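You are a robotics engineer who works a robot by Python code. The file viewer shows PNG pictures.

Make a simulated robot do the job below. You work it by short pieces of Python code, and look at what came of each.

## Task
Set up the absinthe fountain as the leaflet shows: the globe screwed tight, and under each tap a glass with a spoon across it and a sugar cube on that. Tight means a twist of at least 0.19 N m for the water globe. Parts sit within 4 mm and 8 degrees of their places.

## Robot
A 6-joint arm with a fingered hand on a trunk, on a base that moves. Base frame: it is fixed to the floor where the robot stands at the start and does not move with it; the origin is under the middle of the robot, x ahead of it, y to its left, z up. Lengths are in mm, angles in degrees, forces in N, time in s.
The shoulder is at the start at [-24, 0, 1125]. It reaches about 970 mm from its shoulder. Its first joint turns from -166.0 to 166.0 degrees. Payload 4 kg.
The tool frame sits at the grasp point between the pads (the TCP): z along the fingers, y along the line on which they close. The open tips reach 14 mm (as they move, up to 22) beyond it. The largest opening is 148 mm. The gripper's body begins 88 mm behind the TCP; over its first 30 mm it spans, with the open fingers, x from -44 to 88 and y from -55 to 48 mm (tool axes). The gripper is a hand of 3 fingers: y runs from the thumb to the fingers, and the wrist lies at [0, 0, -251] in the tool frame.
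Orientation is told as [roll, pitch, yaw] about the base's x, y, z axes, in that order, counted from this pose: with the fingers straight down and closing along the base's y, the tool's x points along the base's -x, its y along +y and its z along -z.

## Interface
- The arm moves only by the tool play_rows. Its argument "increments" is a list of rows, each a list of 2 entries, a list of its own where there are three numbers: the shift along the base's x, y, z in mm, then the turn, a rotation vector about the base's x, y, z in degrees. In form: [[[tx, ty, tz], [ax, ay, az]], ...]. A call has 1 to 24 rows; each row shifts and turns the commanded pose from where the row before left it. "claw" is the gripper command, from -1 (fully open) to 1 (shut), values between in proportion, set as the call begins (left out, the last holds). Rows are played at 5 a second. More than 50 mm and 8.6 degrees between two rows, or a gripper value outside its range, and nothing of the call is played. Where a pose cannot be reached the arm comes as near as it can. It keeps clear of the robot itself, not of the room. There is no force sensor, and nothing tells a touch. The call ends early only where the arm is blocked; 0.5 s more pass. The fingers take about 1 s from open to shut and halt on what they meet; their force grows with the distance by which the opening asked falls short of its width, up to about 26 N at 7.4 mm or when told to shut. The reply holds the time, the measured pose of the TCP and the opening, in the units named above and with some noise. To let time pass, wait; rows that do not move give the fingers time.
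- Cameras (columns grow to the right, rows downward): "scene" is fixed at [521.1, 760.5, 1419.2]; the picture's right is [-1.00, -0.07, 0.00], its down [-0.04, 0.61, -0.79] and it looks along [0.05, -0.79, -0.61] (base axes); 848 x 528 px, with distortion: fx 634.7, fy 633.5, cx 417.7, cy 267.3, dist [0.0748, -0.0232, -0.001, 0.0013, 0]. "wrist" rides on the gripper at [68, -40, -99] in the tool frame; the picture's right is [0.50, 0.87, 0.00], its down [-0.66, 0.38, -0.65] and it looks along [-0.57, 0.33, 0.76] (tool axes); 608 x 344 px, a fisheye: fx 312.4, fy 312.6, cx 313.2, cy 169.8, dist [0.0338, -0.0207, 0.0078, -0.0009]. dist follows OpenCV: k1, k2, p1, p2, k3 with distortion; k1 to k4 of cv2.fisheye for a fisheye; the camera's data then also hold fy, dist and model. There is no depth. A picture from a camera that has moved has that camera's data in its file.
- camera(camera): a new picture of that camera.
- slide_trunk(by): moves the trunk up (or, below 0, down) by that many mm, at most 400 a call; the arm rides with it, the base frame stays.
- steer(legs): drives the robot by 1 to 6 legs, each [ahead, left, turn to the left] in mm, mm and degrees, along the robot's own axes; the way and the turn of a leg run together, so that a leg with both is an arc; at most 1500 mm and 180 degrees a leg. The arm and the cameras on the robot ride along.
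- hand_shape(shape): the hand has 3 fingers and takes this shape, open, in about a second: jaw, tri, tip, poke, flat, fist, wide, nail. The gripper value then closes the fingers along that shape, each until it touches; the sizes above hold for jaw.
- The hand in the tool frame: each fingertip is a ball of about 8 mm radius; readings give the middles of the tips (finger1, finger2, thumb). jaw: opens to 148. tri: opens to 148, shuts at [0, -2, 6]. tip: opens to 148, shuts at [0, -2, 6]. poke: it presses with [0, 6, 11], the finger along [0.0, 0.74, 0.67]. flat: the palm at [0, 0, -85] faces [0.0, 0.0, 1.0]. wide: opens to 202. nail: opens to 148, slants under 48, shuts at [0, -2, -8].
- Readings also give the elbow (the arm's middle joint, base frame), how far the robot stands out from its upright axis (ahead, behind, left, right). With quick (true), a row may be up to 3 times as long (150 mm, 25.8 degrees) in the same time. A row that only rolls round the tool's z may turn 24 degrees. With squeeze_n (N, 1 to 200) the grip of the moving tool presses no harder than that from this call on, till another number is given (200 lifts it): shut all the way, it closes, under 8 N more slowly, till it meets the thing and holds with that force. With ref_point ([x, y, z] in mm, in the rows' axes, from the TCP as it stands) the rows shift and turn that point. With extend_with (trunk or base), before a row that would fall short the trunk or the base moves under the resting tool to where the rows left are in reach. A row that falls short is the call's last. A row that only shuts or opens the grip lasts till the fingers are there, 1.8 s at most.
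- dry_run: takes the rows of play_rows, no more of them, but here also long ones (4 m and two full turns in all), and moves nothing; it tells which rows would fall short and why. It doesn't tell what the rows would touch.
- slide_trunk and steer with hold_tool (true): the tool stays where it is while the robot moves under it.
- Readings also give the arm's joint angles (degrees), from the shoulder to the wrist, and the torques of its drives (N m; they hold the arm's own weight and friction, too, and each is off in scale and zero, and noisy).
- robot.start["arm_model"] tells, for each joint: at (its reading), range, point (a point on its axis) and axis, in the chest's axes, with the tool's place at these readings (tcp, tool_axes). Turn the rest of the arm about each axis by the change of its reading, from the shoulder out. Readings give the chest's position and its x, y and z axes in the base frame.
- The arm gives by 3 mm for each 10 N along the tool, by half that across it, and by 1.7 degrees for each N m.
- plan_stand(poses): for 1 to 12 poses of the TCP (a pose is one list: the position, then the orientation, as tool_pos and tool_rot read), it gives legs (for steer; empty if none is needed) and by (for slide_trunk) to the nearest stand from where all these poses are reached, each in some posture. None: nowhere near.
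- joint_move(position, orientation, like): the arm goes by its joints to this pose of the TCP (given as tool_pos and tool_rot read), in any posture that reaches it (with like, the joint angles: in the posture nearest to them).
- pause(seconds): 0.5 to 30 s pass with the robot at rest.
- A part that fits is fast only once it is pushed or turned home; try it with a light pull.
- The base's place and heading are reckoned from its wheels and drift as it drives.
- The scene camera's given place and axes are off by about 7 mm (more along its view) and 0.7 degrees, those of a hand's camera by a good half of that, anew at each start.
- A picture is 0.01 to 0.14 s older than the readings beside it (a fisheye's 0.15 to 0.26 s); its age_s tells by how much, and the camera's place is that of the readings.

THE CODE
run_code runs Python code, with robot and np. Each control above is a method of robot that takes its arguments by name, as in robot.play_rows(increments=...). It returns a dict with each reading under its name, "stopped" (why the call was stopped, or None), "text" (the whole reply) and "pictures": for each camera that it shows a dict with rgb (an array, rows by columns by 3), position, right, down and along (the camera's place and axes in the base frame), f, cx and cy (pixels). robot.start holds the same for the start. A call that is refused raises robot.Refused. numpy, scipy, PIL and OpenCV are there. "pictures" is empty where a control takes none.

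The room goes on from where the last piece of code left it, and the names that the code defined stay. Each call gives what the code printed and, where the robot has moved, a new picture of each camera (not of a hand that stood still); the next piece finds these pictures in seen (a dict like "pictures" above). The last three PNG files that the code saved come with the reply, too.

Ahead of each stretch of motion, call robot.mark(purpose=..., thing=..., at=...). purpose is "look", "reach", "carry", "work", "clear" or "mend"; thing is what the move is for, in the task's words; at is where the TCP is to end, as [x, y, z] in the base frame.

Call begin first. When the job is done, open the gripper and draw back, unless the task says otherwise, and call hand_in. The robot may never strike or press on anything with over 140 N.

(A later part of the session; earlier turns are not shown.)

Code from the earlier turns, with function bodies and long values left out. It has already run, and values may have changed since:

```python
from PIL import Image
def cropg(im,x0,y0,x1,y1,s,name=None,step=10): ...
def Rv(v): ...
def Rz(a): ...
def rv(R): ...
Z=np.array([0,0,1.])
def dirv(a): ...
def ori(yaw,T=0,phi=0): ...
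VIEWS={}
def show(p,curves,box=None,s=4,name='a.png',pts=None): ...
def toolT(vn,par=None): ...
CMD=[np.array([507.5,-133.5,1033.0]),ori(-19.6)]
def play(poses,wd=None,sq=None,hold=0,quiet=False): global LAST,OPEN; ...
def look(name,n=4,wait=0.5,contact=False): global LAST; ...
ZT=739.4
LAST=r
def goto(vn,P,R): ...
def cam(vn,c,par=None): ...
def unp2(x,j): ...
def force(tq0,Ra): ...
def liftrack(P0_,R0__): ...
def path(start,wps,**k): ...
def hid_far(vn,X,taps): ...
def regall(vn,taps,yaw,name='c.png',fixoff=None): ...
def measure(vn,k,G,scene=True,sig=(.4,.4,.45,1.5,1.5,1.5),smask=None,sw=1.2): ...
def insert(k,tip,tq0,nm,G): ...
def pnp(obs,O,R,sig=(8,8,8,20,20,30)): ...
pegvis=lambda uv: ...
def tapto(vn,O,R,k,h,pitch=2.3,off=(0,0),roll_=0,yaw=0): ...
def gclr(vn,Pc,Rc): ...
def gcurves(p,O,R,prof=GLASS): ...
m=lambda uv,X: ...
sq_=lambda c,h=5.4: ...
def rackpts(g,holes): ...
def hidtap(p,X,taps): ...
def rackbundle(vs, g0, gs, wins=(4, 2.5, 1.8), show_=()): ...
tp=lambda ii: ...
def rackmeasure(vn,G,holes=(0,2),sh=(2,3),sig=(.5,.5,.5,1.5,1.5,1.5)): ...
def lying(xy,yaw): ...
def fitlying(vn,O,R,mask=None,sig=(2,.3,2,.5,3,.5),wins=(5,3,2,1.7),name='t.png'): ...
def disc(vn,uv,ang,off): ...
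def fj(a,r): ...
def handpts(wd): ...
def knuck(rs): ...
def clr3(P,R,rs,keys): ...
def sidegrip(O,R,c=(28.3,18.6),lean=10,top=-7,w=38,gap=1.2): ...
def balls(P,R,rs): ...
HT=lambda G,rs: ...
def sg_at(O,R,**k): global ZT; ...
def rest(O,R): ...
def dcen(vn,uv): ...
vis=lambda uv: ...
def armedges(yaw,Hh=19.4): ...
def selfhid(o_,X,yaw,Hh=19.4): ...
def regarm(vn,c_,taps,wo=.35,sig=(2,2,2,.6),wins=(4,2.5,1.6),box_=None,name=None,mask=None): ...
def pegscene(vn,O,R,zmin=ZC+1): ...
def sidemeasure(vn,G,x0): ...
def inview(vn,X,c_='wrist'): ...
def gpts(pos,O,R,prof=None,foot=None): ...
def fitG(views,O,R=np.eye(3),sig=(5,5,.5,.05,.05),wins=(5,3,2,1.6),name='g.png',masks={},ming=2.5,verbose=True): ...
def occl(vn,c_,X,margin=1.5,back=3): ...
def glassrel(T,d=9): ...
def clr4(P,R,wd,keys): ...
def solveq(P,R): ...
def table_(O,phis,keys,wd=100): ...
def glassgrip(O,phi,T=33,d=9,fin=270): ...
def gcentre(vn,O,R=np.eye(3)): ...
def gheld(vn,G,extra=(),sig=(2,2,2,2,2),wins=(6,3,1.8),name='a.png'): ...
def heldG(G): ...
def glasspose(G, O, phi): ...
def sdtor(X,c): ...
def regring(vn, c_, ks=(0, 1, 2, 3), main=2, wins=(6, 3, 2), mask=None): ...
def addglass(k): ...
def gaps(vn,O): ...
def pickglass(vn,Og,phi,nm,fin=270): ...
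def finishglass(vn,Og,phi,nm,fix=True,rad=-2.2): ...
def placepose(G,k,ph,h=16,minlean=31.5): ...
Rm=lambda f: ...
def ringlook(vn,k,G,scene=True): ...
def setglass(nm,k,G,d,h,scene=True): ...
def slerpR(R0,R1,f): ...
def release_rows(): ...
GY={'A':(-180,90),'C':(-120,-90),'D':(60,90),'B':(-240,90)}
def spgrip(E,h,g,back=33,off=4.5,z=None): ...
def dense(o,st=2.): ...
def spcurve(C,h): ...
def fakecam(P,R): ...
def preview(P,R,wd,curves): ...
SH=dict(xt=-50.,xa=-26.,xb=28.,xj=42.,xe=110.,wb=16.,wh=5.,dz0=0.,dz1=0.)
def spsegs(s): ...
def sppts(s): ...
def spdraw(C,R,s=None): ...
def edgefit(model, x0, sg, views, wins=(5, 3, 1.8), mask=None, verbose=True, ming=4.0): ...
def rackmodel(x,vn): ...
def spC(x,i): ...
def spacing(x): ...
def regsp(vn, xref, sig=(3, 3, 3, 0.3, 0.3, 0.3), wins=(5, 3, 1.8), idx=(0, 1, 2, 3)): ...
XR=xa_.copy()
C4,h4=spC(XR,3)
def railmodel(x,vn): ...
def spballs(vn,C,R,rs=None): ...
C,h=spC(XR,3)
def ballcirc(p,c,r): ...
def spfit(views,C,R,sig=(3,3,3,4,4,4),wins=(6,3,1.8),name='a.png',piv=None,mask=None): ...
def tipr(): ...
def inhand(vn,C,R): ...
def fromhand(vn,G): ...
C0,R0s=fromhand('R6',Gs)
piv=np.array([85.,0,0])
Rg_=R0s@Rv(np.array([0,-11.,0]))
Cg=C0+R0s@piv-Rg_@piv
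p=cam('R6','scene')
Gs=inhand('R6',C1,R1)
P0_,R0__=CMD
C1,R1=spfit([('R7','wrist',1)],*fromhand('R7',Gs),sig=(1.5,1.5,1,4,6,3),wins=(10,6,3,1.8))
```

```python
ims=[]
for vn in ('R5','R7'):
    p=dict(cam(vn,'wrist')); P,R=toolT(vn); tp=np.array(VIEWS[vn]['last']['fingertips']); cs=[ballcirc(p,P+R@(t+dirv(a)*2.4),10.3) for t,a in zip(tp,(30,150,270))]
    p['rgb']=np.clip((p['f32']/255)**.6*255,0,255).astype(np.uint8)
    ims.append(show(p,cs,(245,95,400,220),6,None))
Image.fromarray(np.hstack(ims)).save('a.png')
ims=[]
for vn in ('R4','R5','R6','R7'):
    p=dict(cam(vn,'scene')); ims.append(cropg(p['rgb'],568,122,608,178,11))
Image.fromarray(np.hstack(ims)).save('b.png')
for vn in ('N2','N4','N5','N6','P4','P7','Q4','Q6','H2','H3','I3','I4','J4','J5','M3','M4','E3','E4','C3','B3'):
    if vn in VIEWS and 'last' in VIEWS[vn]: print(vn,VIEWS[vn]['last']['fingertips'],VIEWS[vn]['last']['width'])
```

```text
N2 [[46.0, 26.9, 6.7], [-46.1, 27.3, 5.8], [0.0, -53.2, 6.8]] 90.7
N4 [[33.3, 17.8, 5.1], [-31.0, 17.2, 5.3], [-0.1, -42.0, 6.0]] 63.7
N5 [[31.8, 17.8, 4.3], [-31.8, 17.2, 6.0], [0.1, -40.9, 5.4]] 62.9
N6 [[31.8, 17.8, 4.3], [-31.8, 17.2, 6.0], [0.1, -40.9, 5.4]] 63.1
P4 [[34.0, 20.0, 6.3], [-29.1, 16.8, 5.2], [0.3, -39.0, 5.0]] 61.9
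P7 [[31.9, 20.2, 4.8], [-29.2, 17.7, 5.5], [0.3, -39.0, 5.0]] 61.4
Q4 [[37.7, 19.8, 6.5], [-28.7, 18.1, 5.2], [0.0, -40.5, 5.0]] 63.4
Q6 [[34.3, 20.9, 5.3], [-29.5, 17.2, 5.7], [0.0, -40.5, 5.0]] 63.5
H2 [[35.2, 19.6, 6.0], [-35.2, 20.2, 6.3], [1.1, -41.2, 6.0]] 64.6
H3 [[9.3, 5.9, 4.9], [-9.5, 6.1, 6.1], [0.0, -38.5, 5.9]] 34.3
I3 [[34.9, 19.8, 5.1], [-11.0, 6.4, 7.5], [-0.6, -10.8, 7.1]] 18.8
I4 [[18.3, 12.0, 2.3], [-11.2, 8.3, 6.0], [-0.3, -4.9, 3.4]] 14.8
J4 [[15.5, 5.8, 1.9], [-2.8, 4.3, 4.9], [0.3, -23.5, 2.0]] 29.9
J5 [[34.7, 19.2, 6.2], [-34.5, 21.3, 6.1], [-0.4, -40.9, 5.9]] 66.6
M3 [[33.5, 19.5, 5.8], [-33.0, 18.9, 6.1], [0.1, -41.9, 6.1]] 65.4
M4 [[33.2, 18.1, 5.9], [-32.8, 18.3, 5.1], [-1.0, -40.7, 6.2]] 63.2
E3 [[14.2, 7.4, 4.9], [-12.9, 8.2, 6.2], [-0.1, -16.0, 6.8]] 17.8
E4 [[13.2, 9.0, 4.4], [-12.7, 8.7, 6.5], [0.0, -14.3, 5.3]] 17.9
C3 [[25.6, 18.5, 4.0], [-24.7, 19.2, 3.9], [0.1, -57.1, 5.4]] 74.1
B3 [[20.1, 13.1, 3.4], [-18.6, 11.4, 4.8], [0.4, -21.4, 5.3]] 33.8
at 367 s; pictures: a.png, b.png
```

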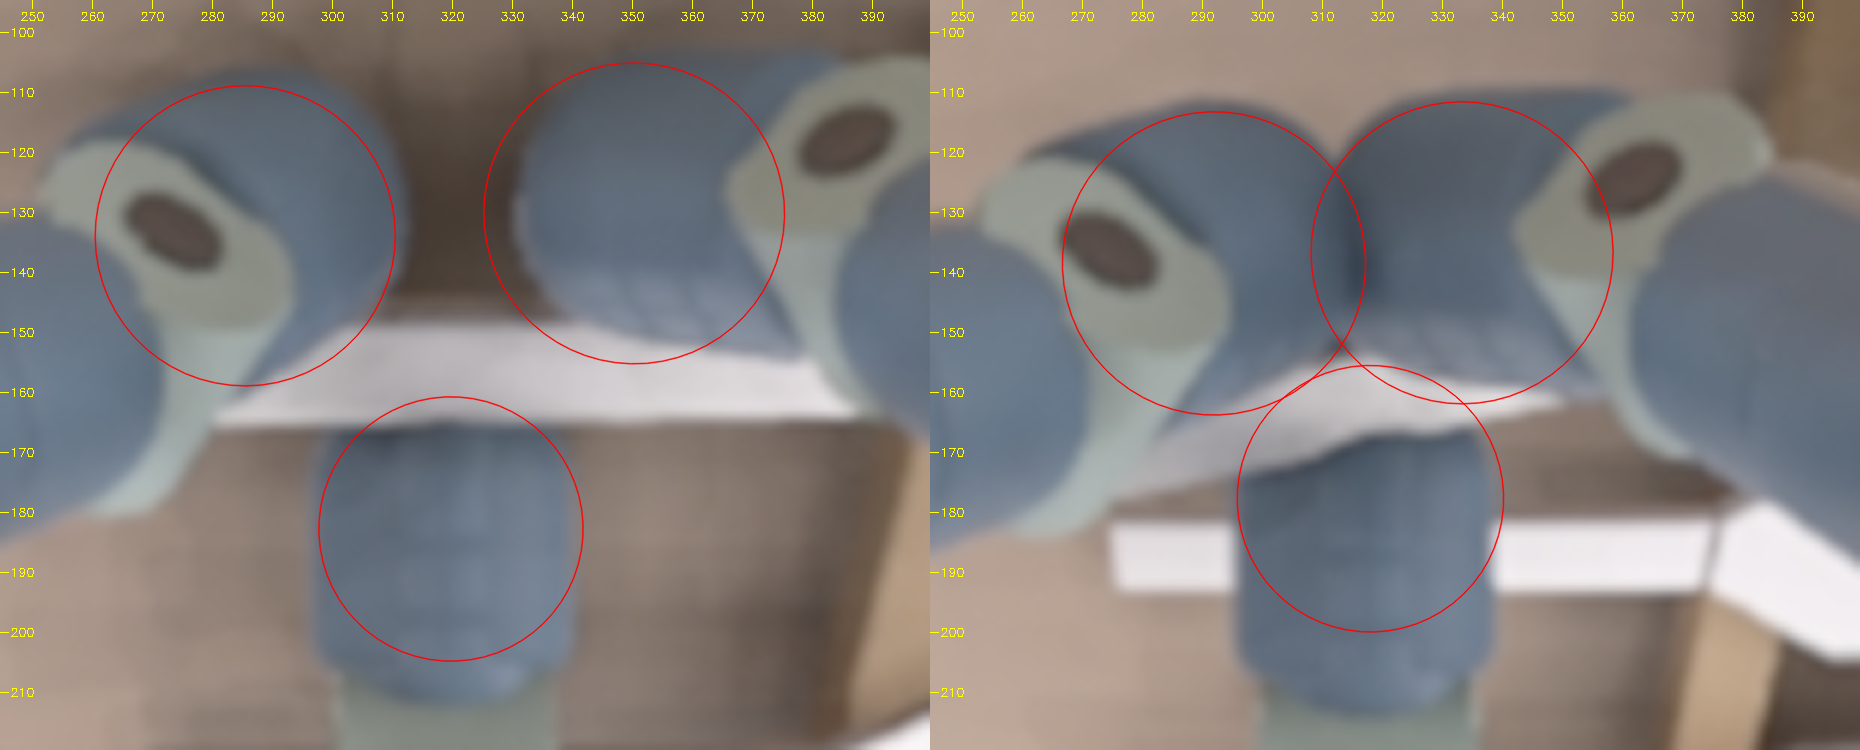

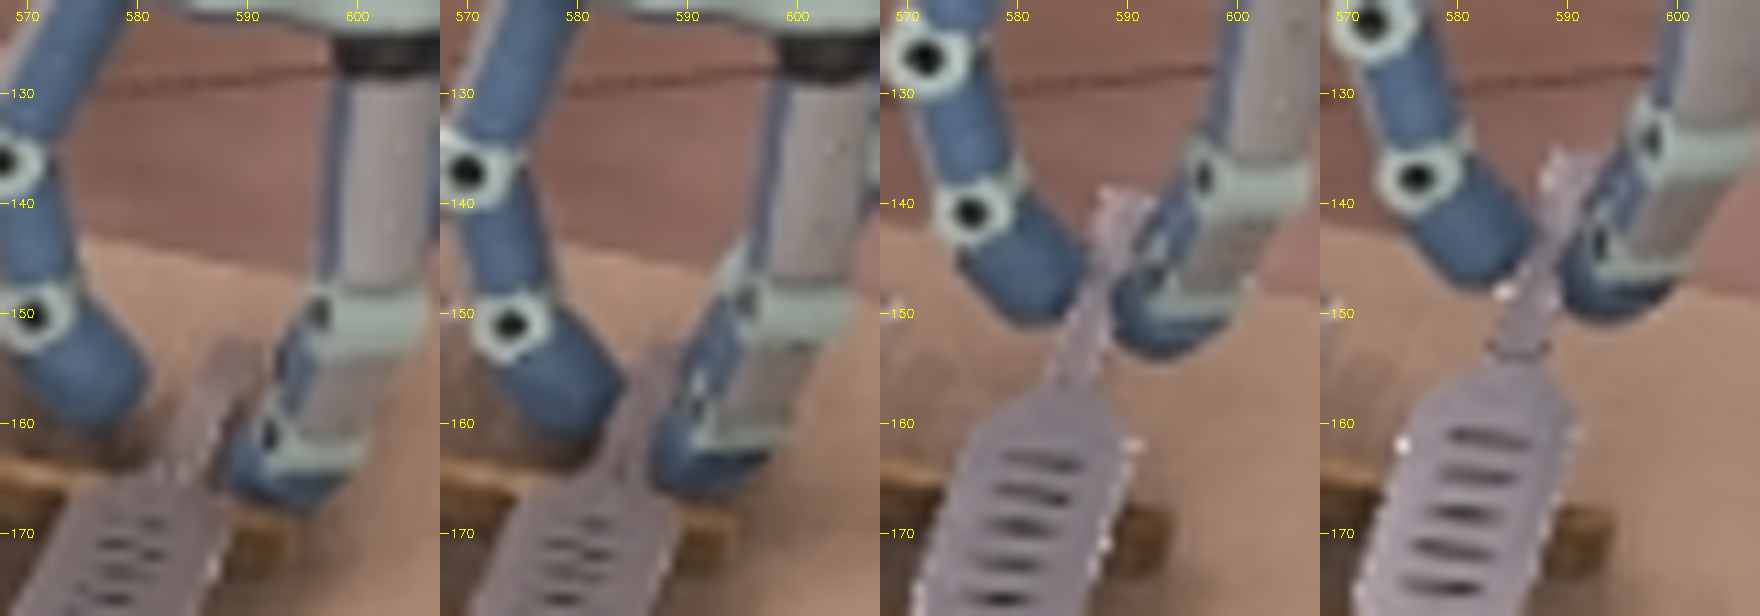

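```python
P0_,R0__=CMD
robot.mark(purpose='mend',thing='spoon',at=[float(v) for v in P0_-Z*32])
play([(P0_-Z*z,R0__) for z in (6,16,25,30,32)],quiet=True)
play([],wd=32,hold=1); look('R8',n=10,wait=0.5)
regsp('R8',XR,idx=(0,1,2))
C1,R1=spfit([('R8','wrist',1)],C,Rz(h),sig=(4,4,.3,.3,.3,4),wins=(10,6,3,1.8)); print(tipr()); spballs('R8',C1,R1)
```

```text
t 369.4 pos [223.7, -544.7, 756.3] err [4.22 0.5  1.69] [ 0.29 -0.26 -0.07] w 32.9 q [52.3, 54.5, 0.0, 90.4, 12.0, 31.1, -122.4] 
   tq [2.17, -21.56, -0.41, -5.66, -0.02, 0.09, -0.07] tips [[20.5, 11.9, 6.7], [-20.7, 11.8, 6.3], [0.1, -23.5, 5.9]]
R8 P [ 222.45 -545.27  756.2 ] read-Pm [0.83 0.69 0.2 ] Pm-cmd-b [ 1.39 -0.38 -0.01] rot-cmd [ 0.33 -0.28 -0.09] w 32.7
n [138] med [0.1]
R8 view off [-0.66 -0.52  0.2   0.03 -0.06 -0.04] +- [0.43 0.28 0.44 0.11 0.09 0.12]
n [61] med [0.19]
spoon [ 253.64 -467.66  751.05] head -107.8 handle up 0.22 roll -0.14 dx [ 1.12  2.31 -0.23 -0.14 -0.22  2.1 ] +- [0.27 0.25 0.28 0.26 0.15 0.14]
[23.7  23.83 23.5 ]
balls in spoon frame [[60.1, -19.3, -0.9], [84.1, 19.6, -0.9], [105.8, -20.7, -1.2]] gaps [4.  4.3 5.4]
at 370 s; pictures: scene, wrist, a.png
```

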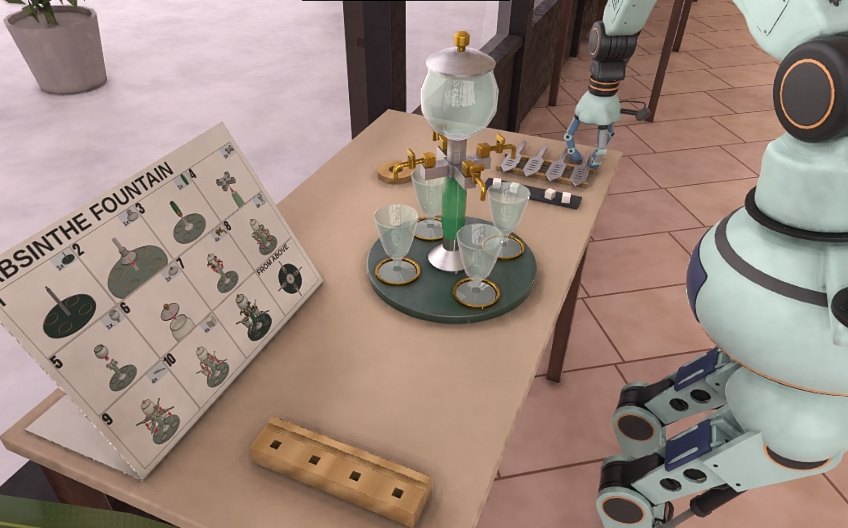

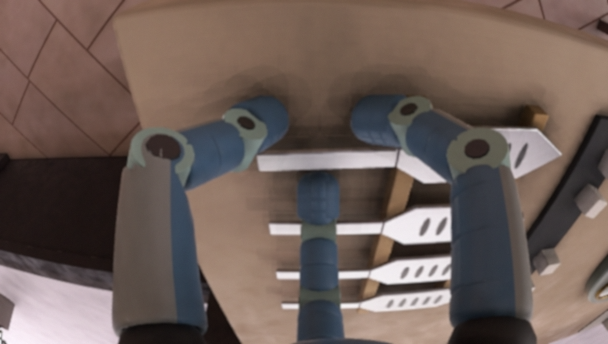

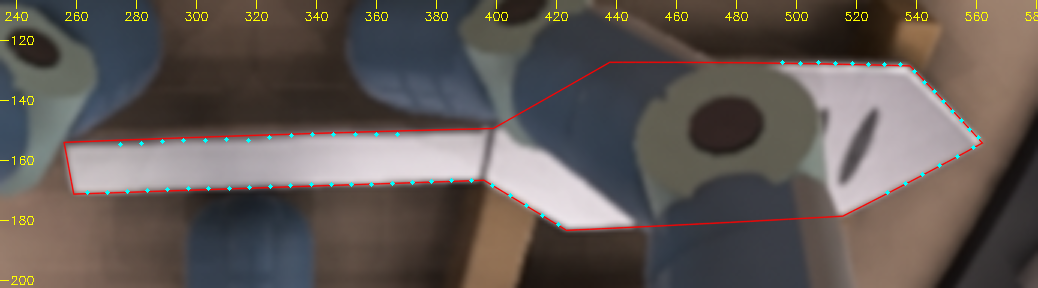

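```python
h1=np.degrees(np.arctan2(R1[1,0],R1[0,0])); E=C1+dirv(h1)*SH['xe']
Pg,Rg=spgrip(E,h1,'D',back=26.5,off=4.3,z=757.3)
pg=goto('R8',Pg,Rg); print(pg[0]-CMD[0],rv(pg[1]@CMD[1].T))
robot.mark(purpose='mend',thing='spoon',at=[float(v) for v in pg[0]])
play([pg],quiet=True)
play([],wd=12,sq=16,hold=1); look('R9',n=10,wait=0.5,contact=True)
regsp('R9',XR,idx=(0,1,2))
C1,R1=spfit([('R9','wrist',1)],C1,R1,sig=(2,2,1,2,1,2)); print(tipr(),LAST['fingertips']); spballs('R9',C1,R1,tipr())
def tipov(vns,name='b.png',box=(245,95,400,220),s=6):
    ims=[]
    for vn in vns:
        p=dict(cam(vn,'wrist')); P,R=toolT(vn); tp=np.array(VIEWS[vn]['last']['fingertips']); cs=[ballcirc(p,P+R@(t+dirv(a)*2.4),10.3) for t,a in zip(tp,(30,150,270))]
        p['rgb']=np.clip((p['f32']/255)**.6*255,0,255).astype(np.uint8); ims.append(show(p,cs,box,s,None))
    Image.fromarray(np.hstack(ims)).save(name)
tipov(['R9'])
```

```text
[ 2.24 -1.21  0.9 ] [-0.14  0.16  1.69]
t 371.7 pos [224.5, -547.6, 755.9] err [ 2.78 -1.18  0.39] [-0.13 -0.38 -0.36] w 16.9 q [52.2, 54.3, 0.0, 90.5, 11.9, 30.6, -123.7] 
   tq [2.07, -22.18, -0.27, -5.84, -0.04, 0.04, -0.11] tips [[6.7, 0.5, 0.9], [-12.0, 8.5, 5.1], [-0.7, -10.3, 2.2]]
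R9 P [ 224.01 -547.47  756.09] read-Pm [ 0.39 -0.13 -0.19] Pm-cmd-b [ 0.29 -1.25 -1.01] rot-cmd [ 0.   -0.49 -0.35] w 16.4
n [123] med [0.1]
R9 view off [-1.34  0.24  1.67  0.04 -0.   -0.04] +- [0.24 0.26 0.28 0.1  0.08 0.12]
n [15] med [0.31]
spoon [ 249.75 -466.17  750.93] head -103.16 handle up 0.7 roll -0.2 dx [-0.51  2.7   0.6  -0.02 -0.49  4.63] +- [1.78 0.85 0.91 1.91 0.6  0.67]
[ 6.82 15.38 10.32] [[6.8, -0.5, 1.5], [-13.7, 7.0, 5.5], [-0.7, -10.3, 2.2]]
balls in spoon frame [[76.0, -12.1, -0.2], [85.8, 9.5, -0.1], [94.7, -15.5, -0.4]] gaps [-3.2 -5.7  0.2]
at 372 s; pictures: scene, wrist, a.png, b.png
```

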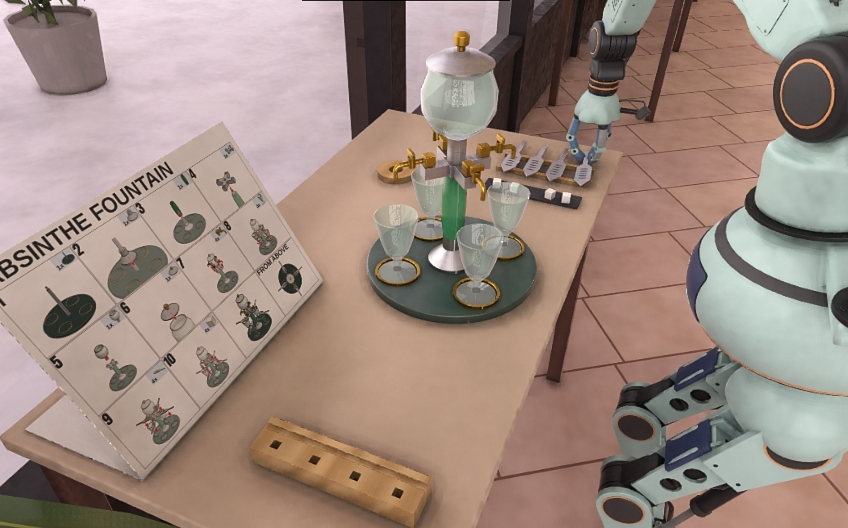

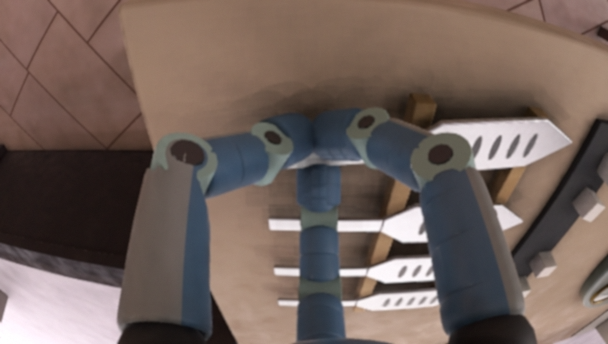

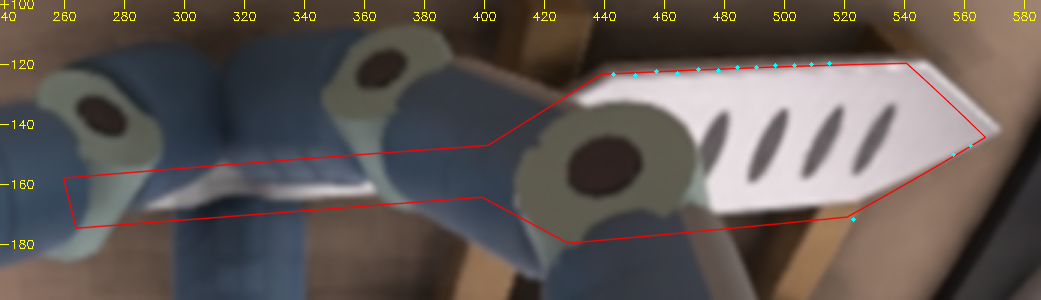

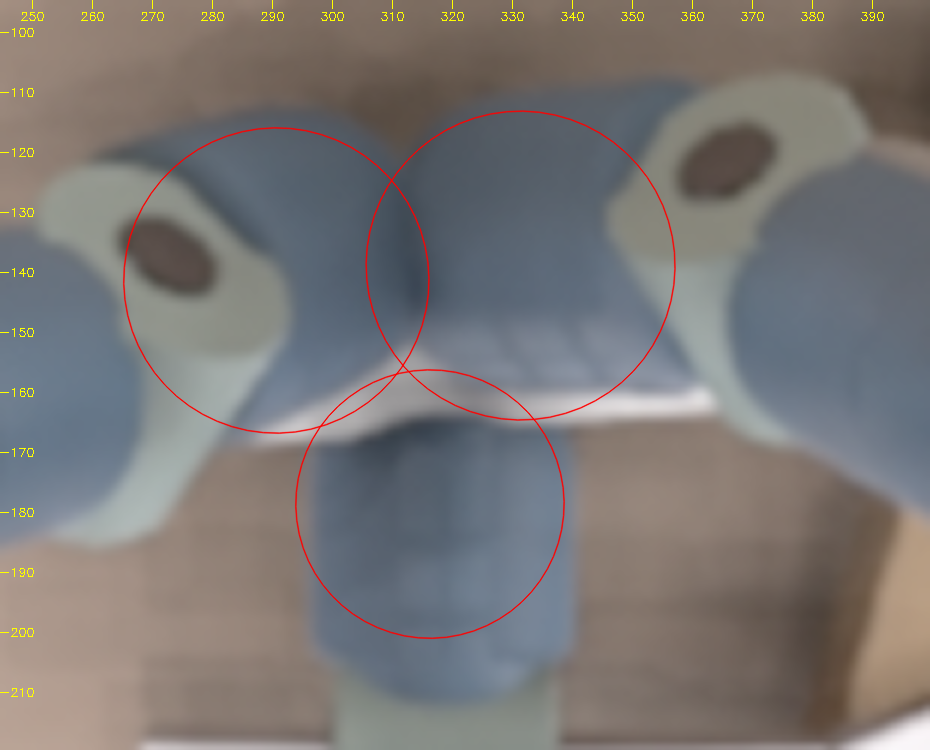

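```python
play([],wd=30,hold=1); look('R10',n=10,wait=0.5)
regsp('R10',XR,idx=(0,1,2))
C1,R1=spfit([('R10','wrist',1)],C1,Rz(np.degrees(np.arctan2(R1[1,0],R1[0,0]))),sig=(4,4,.3,.3,.3,4),wins=(10,6,3,1.8)); print(tipr()); spballs('R10',C1,R1)
```

```text
t 373.4 pos [224.4, -547.6, 756.0] err [ 2.68 -1.18  0.49] [-0.13 -0.38 -0.36] w 30.1 q [52.2, 54.3, 0.0, 90.5, 11.9, 30.6, -123.7] 
   tq [2.3, -21.74, -0.18, -5.79, 0.04, 0.12, -0.06] tips [[18.4, 11.2, 5.0], [-19.8, 12.7, 5.7], [-0.4, -22.2, 6.3]]
R10 P [ 223.95 -547.11  756.43] read-Pm [ 0.35 -0.1  -0.14] Pm-cmd-b [ 0.34 -1.28 -0.97] rot-cmd [-0.04 -0.45 -0.36] w 29.8
n [137] med [0.1]
R10 view off [-0.88 -0.32  0.93  0.04 -0.11 -0.03] +- [0.43 0.27 0.43 0.1  0.09 0.13]
n [57] med [0.14]
spoon [ 248.76 -467.24  750.89] head -103.86 handle up -0.06 roll -0.17 dx [ 1.26 -1.76 -0.13 -0.17  0.06 -0.7 ] +- [0.65 0.25 0.29 0.26 0.25 0.21]
[22.81 23.1  22.8 ]
balls in spoon frame [[60.4, -17.0, 0.3], [85.1, 19.3, 0.8], [104.2, -20.3, 0.6]] gaps [1.8 4.1 5. ]
at 374 s; pictures: scene, wrist, a.png
```

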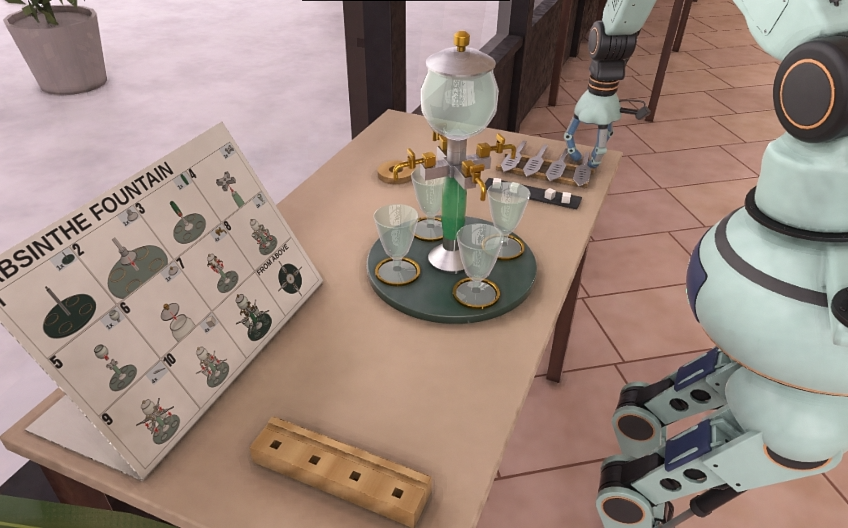

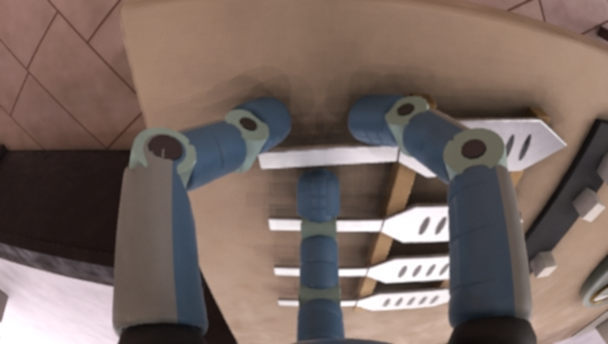

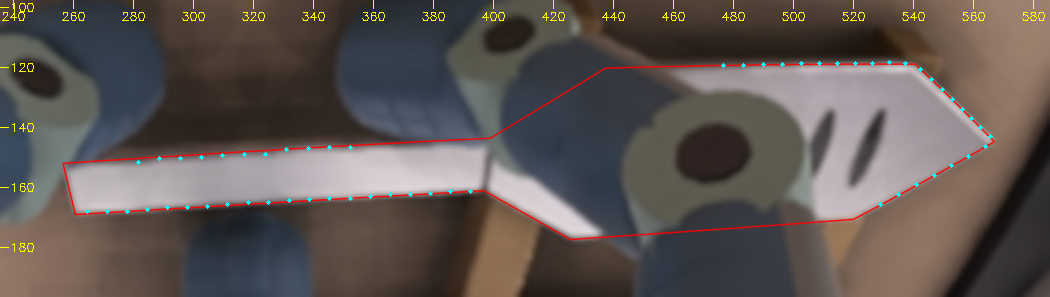

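```python
h1=np.degrees(np.arctan2(R1[1,0],R1[0,0])); E=C1+dirv(h1)*SH['xe']
Pg,Rg=spgrip(E,h1,'D',back=26.5,off=4.3,z=756.8)
pg=goto('R10',Pg,Rg); print(pg[0]-CMD[0],rv(pg[1]@CMD[1].T))
robot.mark(purpose='mend',thing='spoon',at=[float(v) for v in pg[0]])
play([pg],quiet=True)
play([],wd=13,sq=5,hold=1); look('R11',n=10,wait=0.6,contact=True)
regsp('R11',XR,idx=(0,1,2))
C1,R1=spfit([('R11','wrist',1)],C1,R1,sig=(2,2,1,2,1,3),wins=(9,5,3,1.8)); print(tipr(),LAST['fingertips']); spballs('R11',C1,R1,tipr())
tipov(['R11'])
```

```text
[ 1.53 -1.   -0.56] [0.36 0.24 4.19]
t 375.6 pos [225.3, -547.6, 756.5] err [ 2.06 -0.19  1.55] [ 0.17 -0.28 -0.65] w 16.9 q [51.9, 54.7, 0.0, 89.5, 10.8, 31.6, -126.5] 
   tq [1.94, -22.0, -0.26, -5.53, 0.04, 0.09, -0.05] tips [[11.0, 5.0, 4.4], [-12.7, 7.7, 5.6], [0.1, -14.2, 4.7]]
R11 P [ 225.36 -547.62  756.15] read-Pm [-0.06  0.02  0.35] Pm-cmd-b [ 0.12 -0.41 -0.4 ] rot-cmd [ 0.18 -0.25 -0.59] w 16.6
n [130] med [0.1]
R11 view off [-0.83 -0.55  0.4  -0.02  0.01  0.01] +- [0.41 0.24 0.42 0.1  0.09 0.12]
n [41] med [0.07]
spoon [ 248.93 -467.03  750.97] head -103.06 handle up -0.17 roll -1.39 dx [-0.25  1.31 -0.07 -1.22  0.09  0.81] +- [1.18 0.65 0.81 0.59 0.45 0.39]
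[12.08 14.17 14.2 ] [[11.0, 5.0, 4.4], [-12.2, 7.2, 5.2], [0.1, -14.2, 4.7]]
balls in spoon frame [[71.1, -12.8, -0.5], [84.0, 10.8, -0.0], [98.0, -14.3, -0.4]] gaps [-2.5 -4.4 -1. ]
at 376 s; pictures: scene, wrist, a.png, b.png
```

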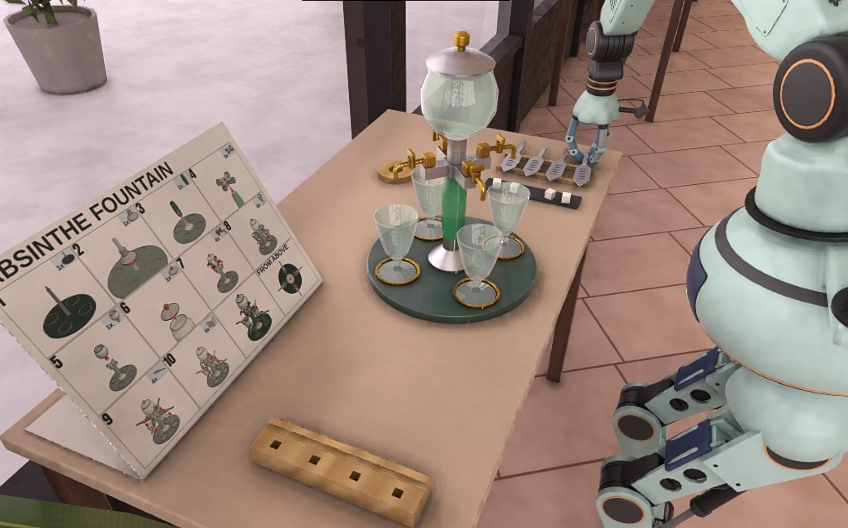

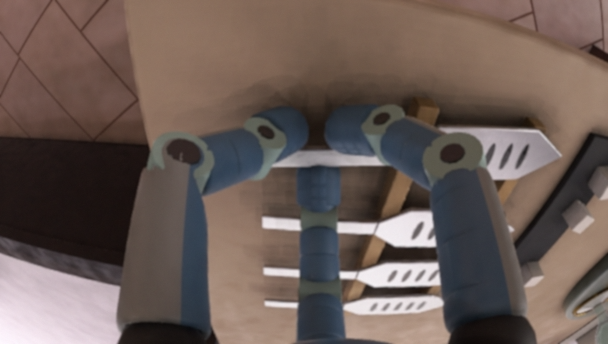

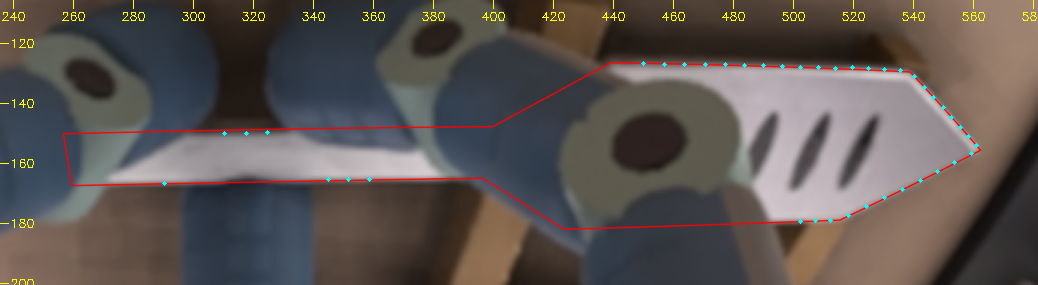

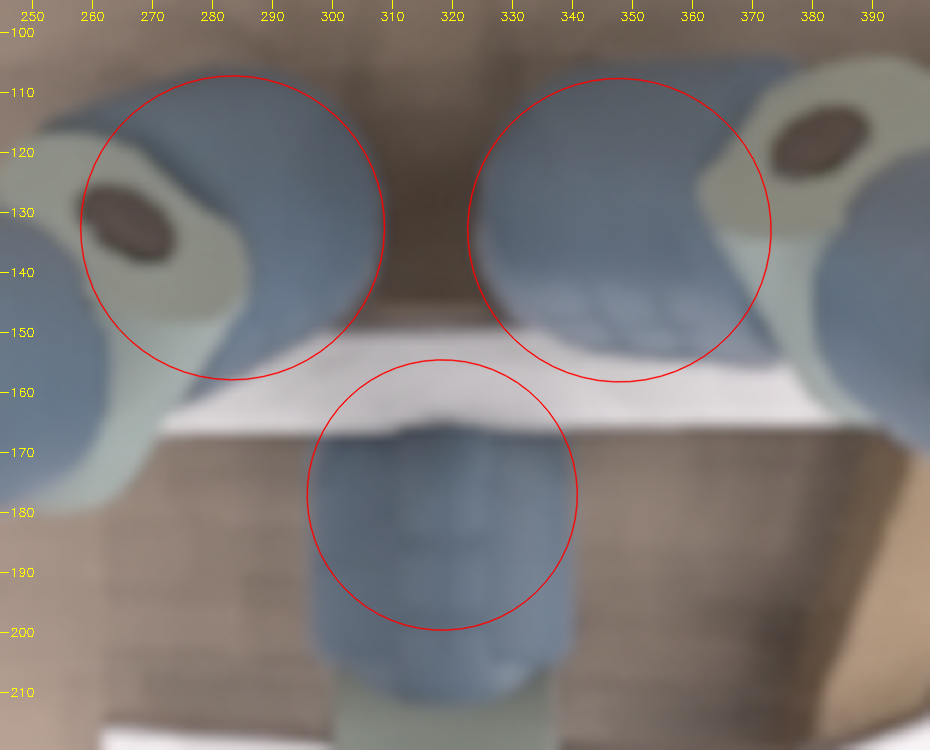

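```python
Gs=inhand('R11',C1,R1)
P0_,R0__=CMD
robot.mark(purpose='carry',thing='spoon',at=[float(v) for v in P0_+Z*14])
play([(P0_+Z*z,R0__) for z in (2,5,9,14)]); look('R12',n=10,wait=0.5)
regsp('R12',XR,idx=(0,1,2))
C0,R0s=fromhand('R12',Gs); Rg_=R0s@Rv(np.array([0,-3.,0])); Cg=C0+R0s@piv-Rg_@piv
C1,R1=spfit([('R12','wrist',1)],Cg,Rg_,sig=(1.5,1.5,1,4,6,3),wins=(12,6,3,1.8)); print(tipr(),LAST['fingertips']); spballs('R12',C1,R1,tipr())
print('rail pts',C1+R1@[-27,0,0])
```

```text
t 377.4 pos [225.7, -548.6, 769.7] err [ 2.46 -1.19  0.75] [ 0.17 -0.28 -0.65] w 16.5 q [52.1, 53.1, 0.0, 90.2, 10.5, 32.7, -126.3] 
   tq [1.98, -21.99, -0.08, -6.41, -0.03, 0.13, -0.11] tips [[11.0, 3.8, 3.9], [-12.2, 7.2, 5.2], [0.1, -14.2, 4.7]]
R12 P [ 225.75 -548.25  769.91] read-Pm [-0.07 -0.01  0.16] Pm-cmd-b [ 0.72 -1.48 -0.91] rot-cmd [ 0.14 -0.19 -0.59] w 16.5
n [133] med [0.11]
R12 view off [-1.37 -0.4   1.11  0.05  0.01  0.09] +- [0.42 0.27 0.51 0.11 0.11 0.13]
n [41] med [0.15]
spoon [ 247.81 -467.65  755.78] head -101.77 handle up 6.48 roll -8.19 dx [-0.19  0.99  0.22 -6.7  -3.75  0.82] +- [1.17 0.65 0.81 0.51 0.49 0.44]
[11.64 14.17 14.41] [[11.0, 3.8, 3.9], [-12.2, 7.2, 5.2], [-0.4, -14.4, 3.8]]
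balls in spoon frame [[71.4, -13.3, -0.7], [84.4, 9.8, 1.0], [97.9, -15.3, -4.0]] gaps [-1.9 -5.5  0. ]
rail pts [ 253.28 -441.39  752.73]
at 378 s; pictures: scene, wrist, a.png
```

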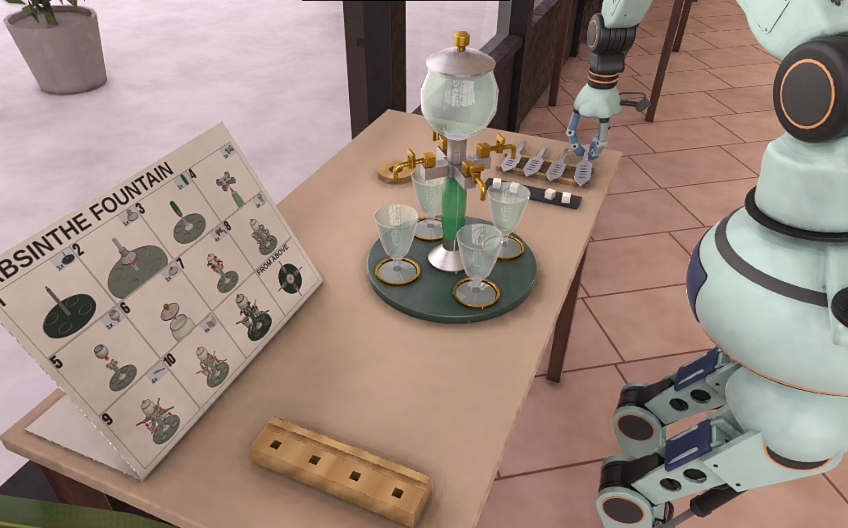

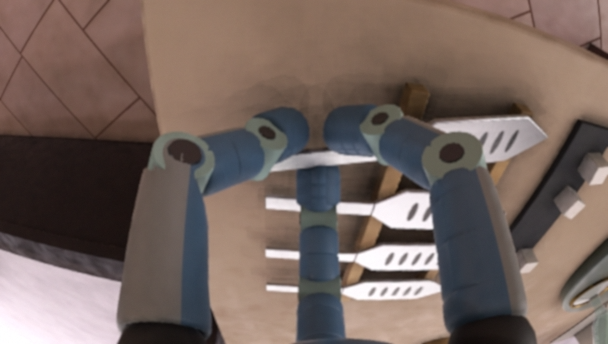

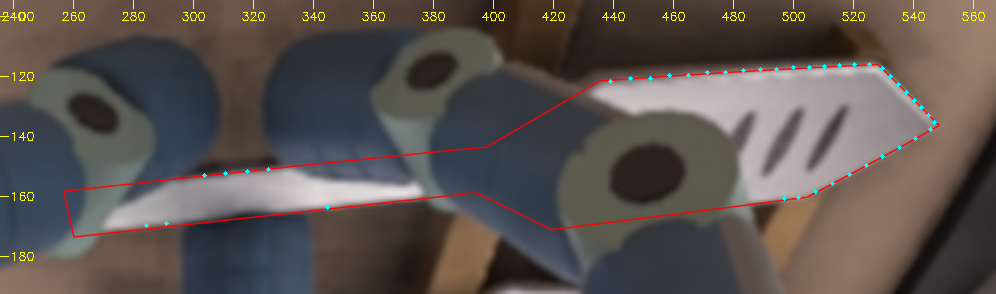

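```python
for vn in ['L%d'%i for i in range(1,13)]+['R3','R4','R5','R8','R9','R10','R11','R12']:
    v=VIEWS[vn]; P,R=toolT(vn); tp=np.array(v['last']['fingertips']); W=tp@R.T+P
    print(vn,'w',v['last']['width'],'r',np.linalg.norm(tp[:,:2],axis=1).round(1),'z',tp[:,2],'h',(W[:,2]-(ZT if vn[0]=='L' else 740.4)).round(1),'lean',np.degrees(np.arccos(-R[2,2])).round(1),'t',v['last']['clock'])
print(LAST['text'])
```

```text
L1 w 62.2 r [ 8.5  4.2 63. ] z [5.9 3.  6.9] h [87.2 86.2 63.4] lean 18.9 t 266.0
L2 w 62.2 r [ 8.5  4.2 63. ] z [5.9 3.  6.9] h [88.2 87.1 64.3] lean 18.9 t 266.0
L3 w 36.7 r [26.7 26.2 26.6] z [6.5 5.9 6.5] h [42.5 42.7 48.6] lean 9.1 t 274.4
L4 w 36.7 r [26.7 26.2 26.6] z [6.5 5.9 6.5] h [12.9 13.2 19. ] lean 9.1 t 275.5
L5 w 36.6 r [25.5 26.2 26.6] z [5.9 5.9 6.5] h [ 9.7  9.4 15.2] lean 9.0 t 276.2
L6 w 15.9 r [13.  17.9 14.4] z [5.5 5.  5.7] h [ 9.9 10.  13.1] lean 9.0 t 278.3
L7 w 14.7 r [13.4 17.9 14.4] z [5.1 5.  5.7] h [24.1 23.8 27. ] lean 9.1 t 279.6
L8 w 14.7 r [13.4 17.9 14.4] z [5.1 5.  5.7] h [24.2 24.  27.1] lean 9.0 t 281.1
L9 w 15.6 r [11.8 15.5 13.5] z [4.8 5.3 4.5] h [251.6 230.4 253.1] lean 86.0 t 288.5
L10 w 15.3 r [11.8 14.6 13.5] z [4.8 5.3 4.5] h [242.9 222.8 244.8] lean 86.5 t 289.7
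L11 w 15.2 r [11.8 14.6 12.8] z [4.8 5.3 5. ] h [238.1 218.  239.2] lean 86.5 t 290.5
L12 w 14.8 r [11.8 14.6 13.9] z [4.8 5.3 5.3] h [226.3 206.2 228.4] lean 86.6 t 292.2
R3 w 34.9 r [24.8 24.3 25.5] z [5.1 5.7 6.1] h [14.2 13.5 13.1] lean 0.3 t 362.2
R4 w 34.9 r [24.8 24.3 25.5] z [5.1 5.7 6.1] h [12.3 11.6 11.1] lean 0.3 t 362.7
R5 w 12.3 r [13.2 18.3 12.9] z [5.9 5.8 5.7] h [11.3 11.4 11.5] lean 0.2 t 364.0
R8 w 32.7 r [23.7 23.8 23.5] z [6.7 6.3 6.7] h [9.3 9.7 9.2] lean 0.2 t 369.9
R9 w 16.4 r [ 6.8 15.4 10.3] z [1.5 5.5 2.2] h [15.8 11.9 15.2] lean 0.4 t 372.2
R10 w 29.8 r [22.8 23.1 22.8] z [5.3 5.3 5.5] h [11.5 11.8 11.5] lean 0.4 t 373.9
R11 w 16.6 r [12.1 14.2 14.2] z [4.4 5.2 4.7] h [11.8 10.9 11.5] lean 0.3 t 376.2
R12 w 16.5 r [11.6 14.2 14.4] z [3.9 5.2 3.8] h [26.8 25.3 26.9] lean 0.4 t 377.9
clock: 377.9
tool_pos: [225.9, -548.7, 769.8]
tool_rot: [-0.1, 0.3, -44.2]
width: 16.5
shape: jaw
fingertips: [[11.0, 3.8, 3.9], [-12.2, 7.2, 5.2], [-0.4, -14.4, 3.8]]
joint angles: [52.1, 53.1, 0.0, 90.1, 10.5, 32.7, -126.3]
joint torques: [2.04, -21.41, -0.45, -5.72, 0.05, 0.06, -0.12]
elbow: [185.1, -333.0, 1293.3]
trunk travel left (down, up): [-275.0, 42.0]
robot x, y, heading: [83.2, -25.8, -19.9]
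stands out: [366.0, 278.0, 357.0, 501.0]
chest position: [34.9, -10.7, 1129.2]
chest axes: [[0.9334, -0.3336, -0.1322], [0.3365, 0.9417, 0.0], [0.1245, -0.0445, 0.9912]]
at 378 s; pictures: none, as the robot has not moved
```

```python
P0_,R0__=CMD
robot.mark(purpose='mend',thing='spoon',at=[float(v) for v in P0_-Z*13])
play([(P0_-Z*z,R0__) for z in (4,9,12,13)],quiet=True)
play([],wd=36,hold=1); look('R13',n=10,wait=0.5)
regsp('R13',XR,idx=(0,1,2))
C1,R1=spfit([('R13','wrist',1)],np.array([248.5,-467.3,751.4]),Rz(-102.5),sig=(4,4,.2,.2,.2,4),wins=(10,6,3,1.8)); print(tipr()); spballs('R13',C1,R1)
```

```text
t 380.4 pos [226.3, -548.0, 757.5] err [ 3.06 -0.59  1.55] [ 0.17 -0.28 -0.65] w 35.8 q [51.9, 54.6, 0.0, 89.5, 10.8, 31.7, -126.5] 
   tq [2.01, -22.0, -0.16, -5.6, 0.01, 0.04, -0.13] tips [[21.7, 12.5, 6.5], [-22.6, 13.1, 6.7], [0.2, -25.6, 6.4]]
R13 P [ 225.52 -548.14  757.82] read-Pm [ 0.66  0.54 -0.44] Pm-cmd-b [ 0.39 -1.32  0.39] rot-cmd [ 0.14 -0.23 -0.59] w 35.9
n [155] med [0.11]
R13 view off [-1.21 -0.27 -0.15  0.05  0.02  0.06] +- [0.43 0.25 0.44 0.09 0.09 0.12]
n [60] med [0.19]
spoon [ 247.12 -467.57  751.17] head -102.42 handle up 0.1 roll -0.09 dx [ 0.56 -1.17 -0.09 -0.09 -0.1   0.08] +- [0.19 0.16 0.18 0.19 0.12 0.11]
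[25.42 26.12 25.6 ]
balls in spoon frame [[58.1, -18.7, 0.5], [83.8, 23.2, 0.2], [107.2, -20.1, 0.4]] gaps [3.5 7.9 4.8]
at 381 s; pictures: scene, wrist, a.png
```

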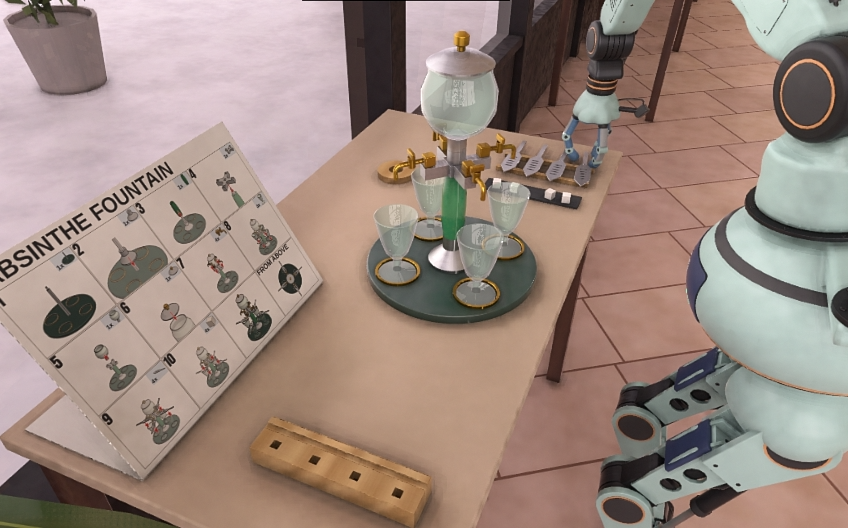

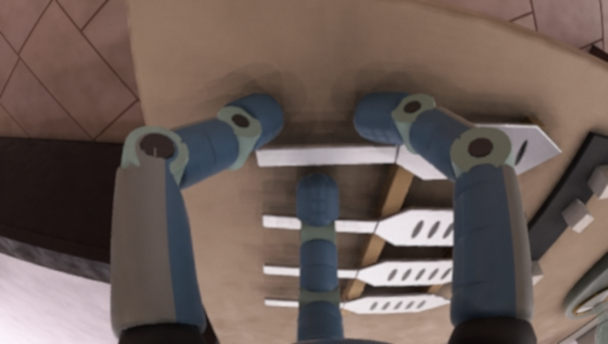

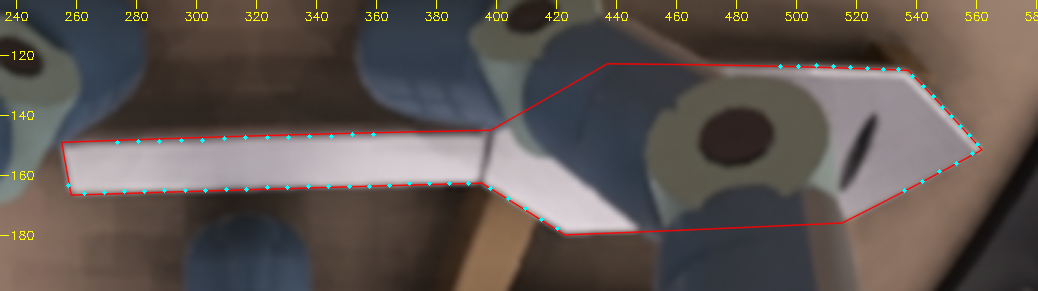

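```python
ZTS=740.4
def widegrip(C,h,g,wd=36,xg=84.,gap=1.,roll=8.,hp=6.8):
    s=np.sign(GY[g][1]); r=8+wd/2; no=dirv(h+90*s)   # no: toward the opposing finger
    R=ori(h+GY[g][0],roll,h-90*s); nt=R@(ori(h+GY[g][0]).T@no)
    mid=C*[1,1,0]+dirv(h)*xg-no*(SH['wh']+10.3+gap-1.2)+Z*(ZTS+hp)   # midpoint of the pair's middles
    return mid+nt*r/2-R[:,2]*6,R
def railgap(P,R,r):
    b=balls(P,R,[r]*3); return ((b-C4)@dirv(250.1)-47.44-10.3).round(1),(b[:,2]-ZTS).round(1)
h1=np.degrees(np.arctan2(R1[1,0],R1[0,0]))
Pg,Rg=widegrip(C1,h1,'D'); print(railgap(Pg,Rg,26),((balls(Pg,Rg,[26]*3)-C1)@R1).round(1))
pg=goto('R13',Pg,Rg); print(pg[0]-CMD[0],rv(pg[1]@CMD[1].T))
tq0=np.array(LAST['joint torques'])
robot.mark(purpose='mend',thing='spoon',at=[float(v) for v in pg[0]])
play([((CMD[0]+pg[0])/2+Z*3.2,slerpR(CMD[1],pg[1],.5)),(pg[0]+Z*4.5,pg[1]),(pg[0]+Z*2,pg[1]),pg]); print(force(tq0,np.eye(3))); look('R14',n=10,wait=0,contact=True)
regsp('R14',XR,idx=(0,1,2))
C1,R1=spfit([('R14','wrist',1)],C1,R1,sig=(2,2,.2,.2,.2,2),wins=(6,3,1.8)); print(LAST['fingertips']); spballs('R14',C1,R1); print(railgap(*toolT('R14'),26))
def tipov(vns,name='b.png',box=(225,80,415,225),s=5,r=None):
    ims=[]
    for vn in vns:
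        p=dict(cam(vn,'wrist')); P,R=toolT(vn); tp=np.array(VIEWS[vn]['last']['fingertips']); cs=[ballcirc(p,P+R@(t+dirv(a)*2.4),10.3) for t,a in zip(tp,(30,150,270))] if r is None else [ballcirc(p,c,10.3) for c in balls(P,R,[r]*3)]
        p['rgb']=np.clip((p['f32']/255)**.6*255,0,255).astype(np.uint8); ims.append(show(p,cs,box,s,None))
    Image.fromarray(np.hstack(ims)).save(name)
tipov(['R13','R14'],r=26)
```

```text
(array([ 6.6, 25.5, 55.4]), array([ 6.6, 12.6,  6.6])) [[ 59.4 -16.2  -4.3]
 [ 84.   25.9   1.7]
 [108.6 -16.2  -4.3]]
[ 1.89 -1.41 -2.72] [-1.99 -8.13  1.56]
t 381.8 pos [228.2, -548.1, 757.6] err [3.07 0.72 4.37] [ 0.12  0.08 -0.18] w 36.6 q [54.9, 54.0, 0.0, 93.0, 28.8, 27.9, -147.5] 
   tq [0.85, -17.61, -0.31, -4.54, -0.05, 0.08, -0.08] tips [[22.3, 12.2, 6.0], [-22.6, 13.1, 6.7], [0.2, -25.6, 6.4]]
[ 1.63 -0.9  -8.44]
R14 P [ 227.38 -548.78  757.29] read-Pm [0.82 0.68 0.31] Pm-cmd-b [ 0.25 -0.17  2.46] rot-cmd [ 0.21  0.04 -0.2 ] w 36.6
n [173] med [0.12]
R14 view off [-1.31 -0.35 -0.04  0.14 -0.06 -0.1 ] +- [0.48 0.27 0.41 0.08 0.09 0.12]
n [56] med [0.11]
spoon [ 247.38 -467.24  751.05] head -102.59 handle up 0.12 roll -0.19 dx [-0.38 -0.07 -0.08 -0.1  -0.02 -0.17] +- [0.29 0.21 0.19 0.19 0.12 0.13]
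[[22.3, 12.2, 6.0], [-22.6, 13.1, 6.7], [0.2, -25.6, 6.4]]
balls in spoon frame [[59.2, -16.6, -1.8], [83.6, 25.7, 4.0], [108.4, -16.3, -2.0]] gaps [ 1.4 10.5  1.1]
(array([ 6. , 24.8, 54.8]), array([ 9. , 14.8,  9. ]))
at 382 s; pictures: scene, wrist, a.png, b.png
```

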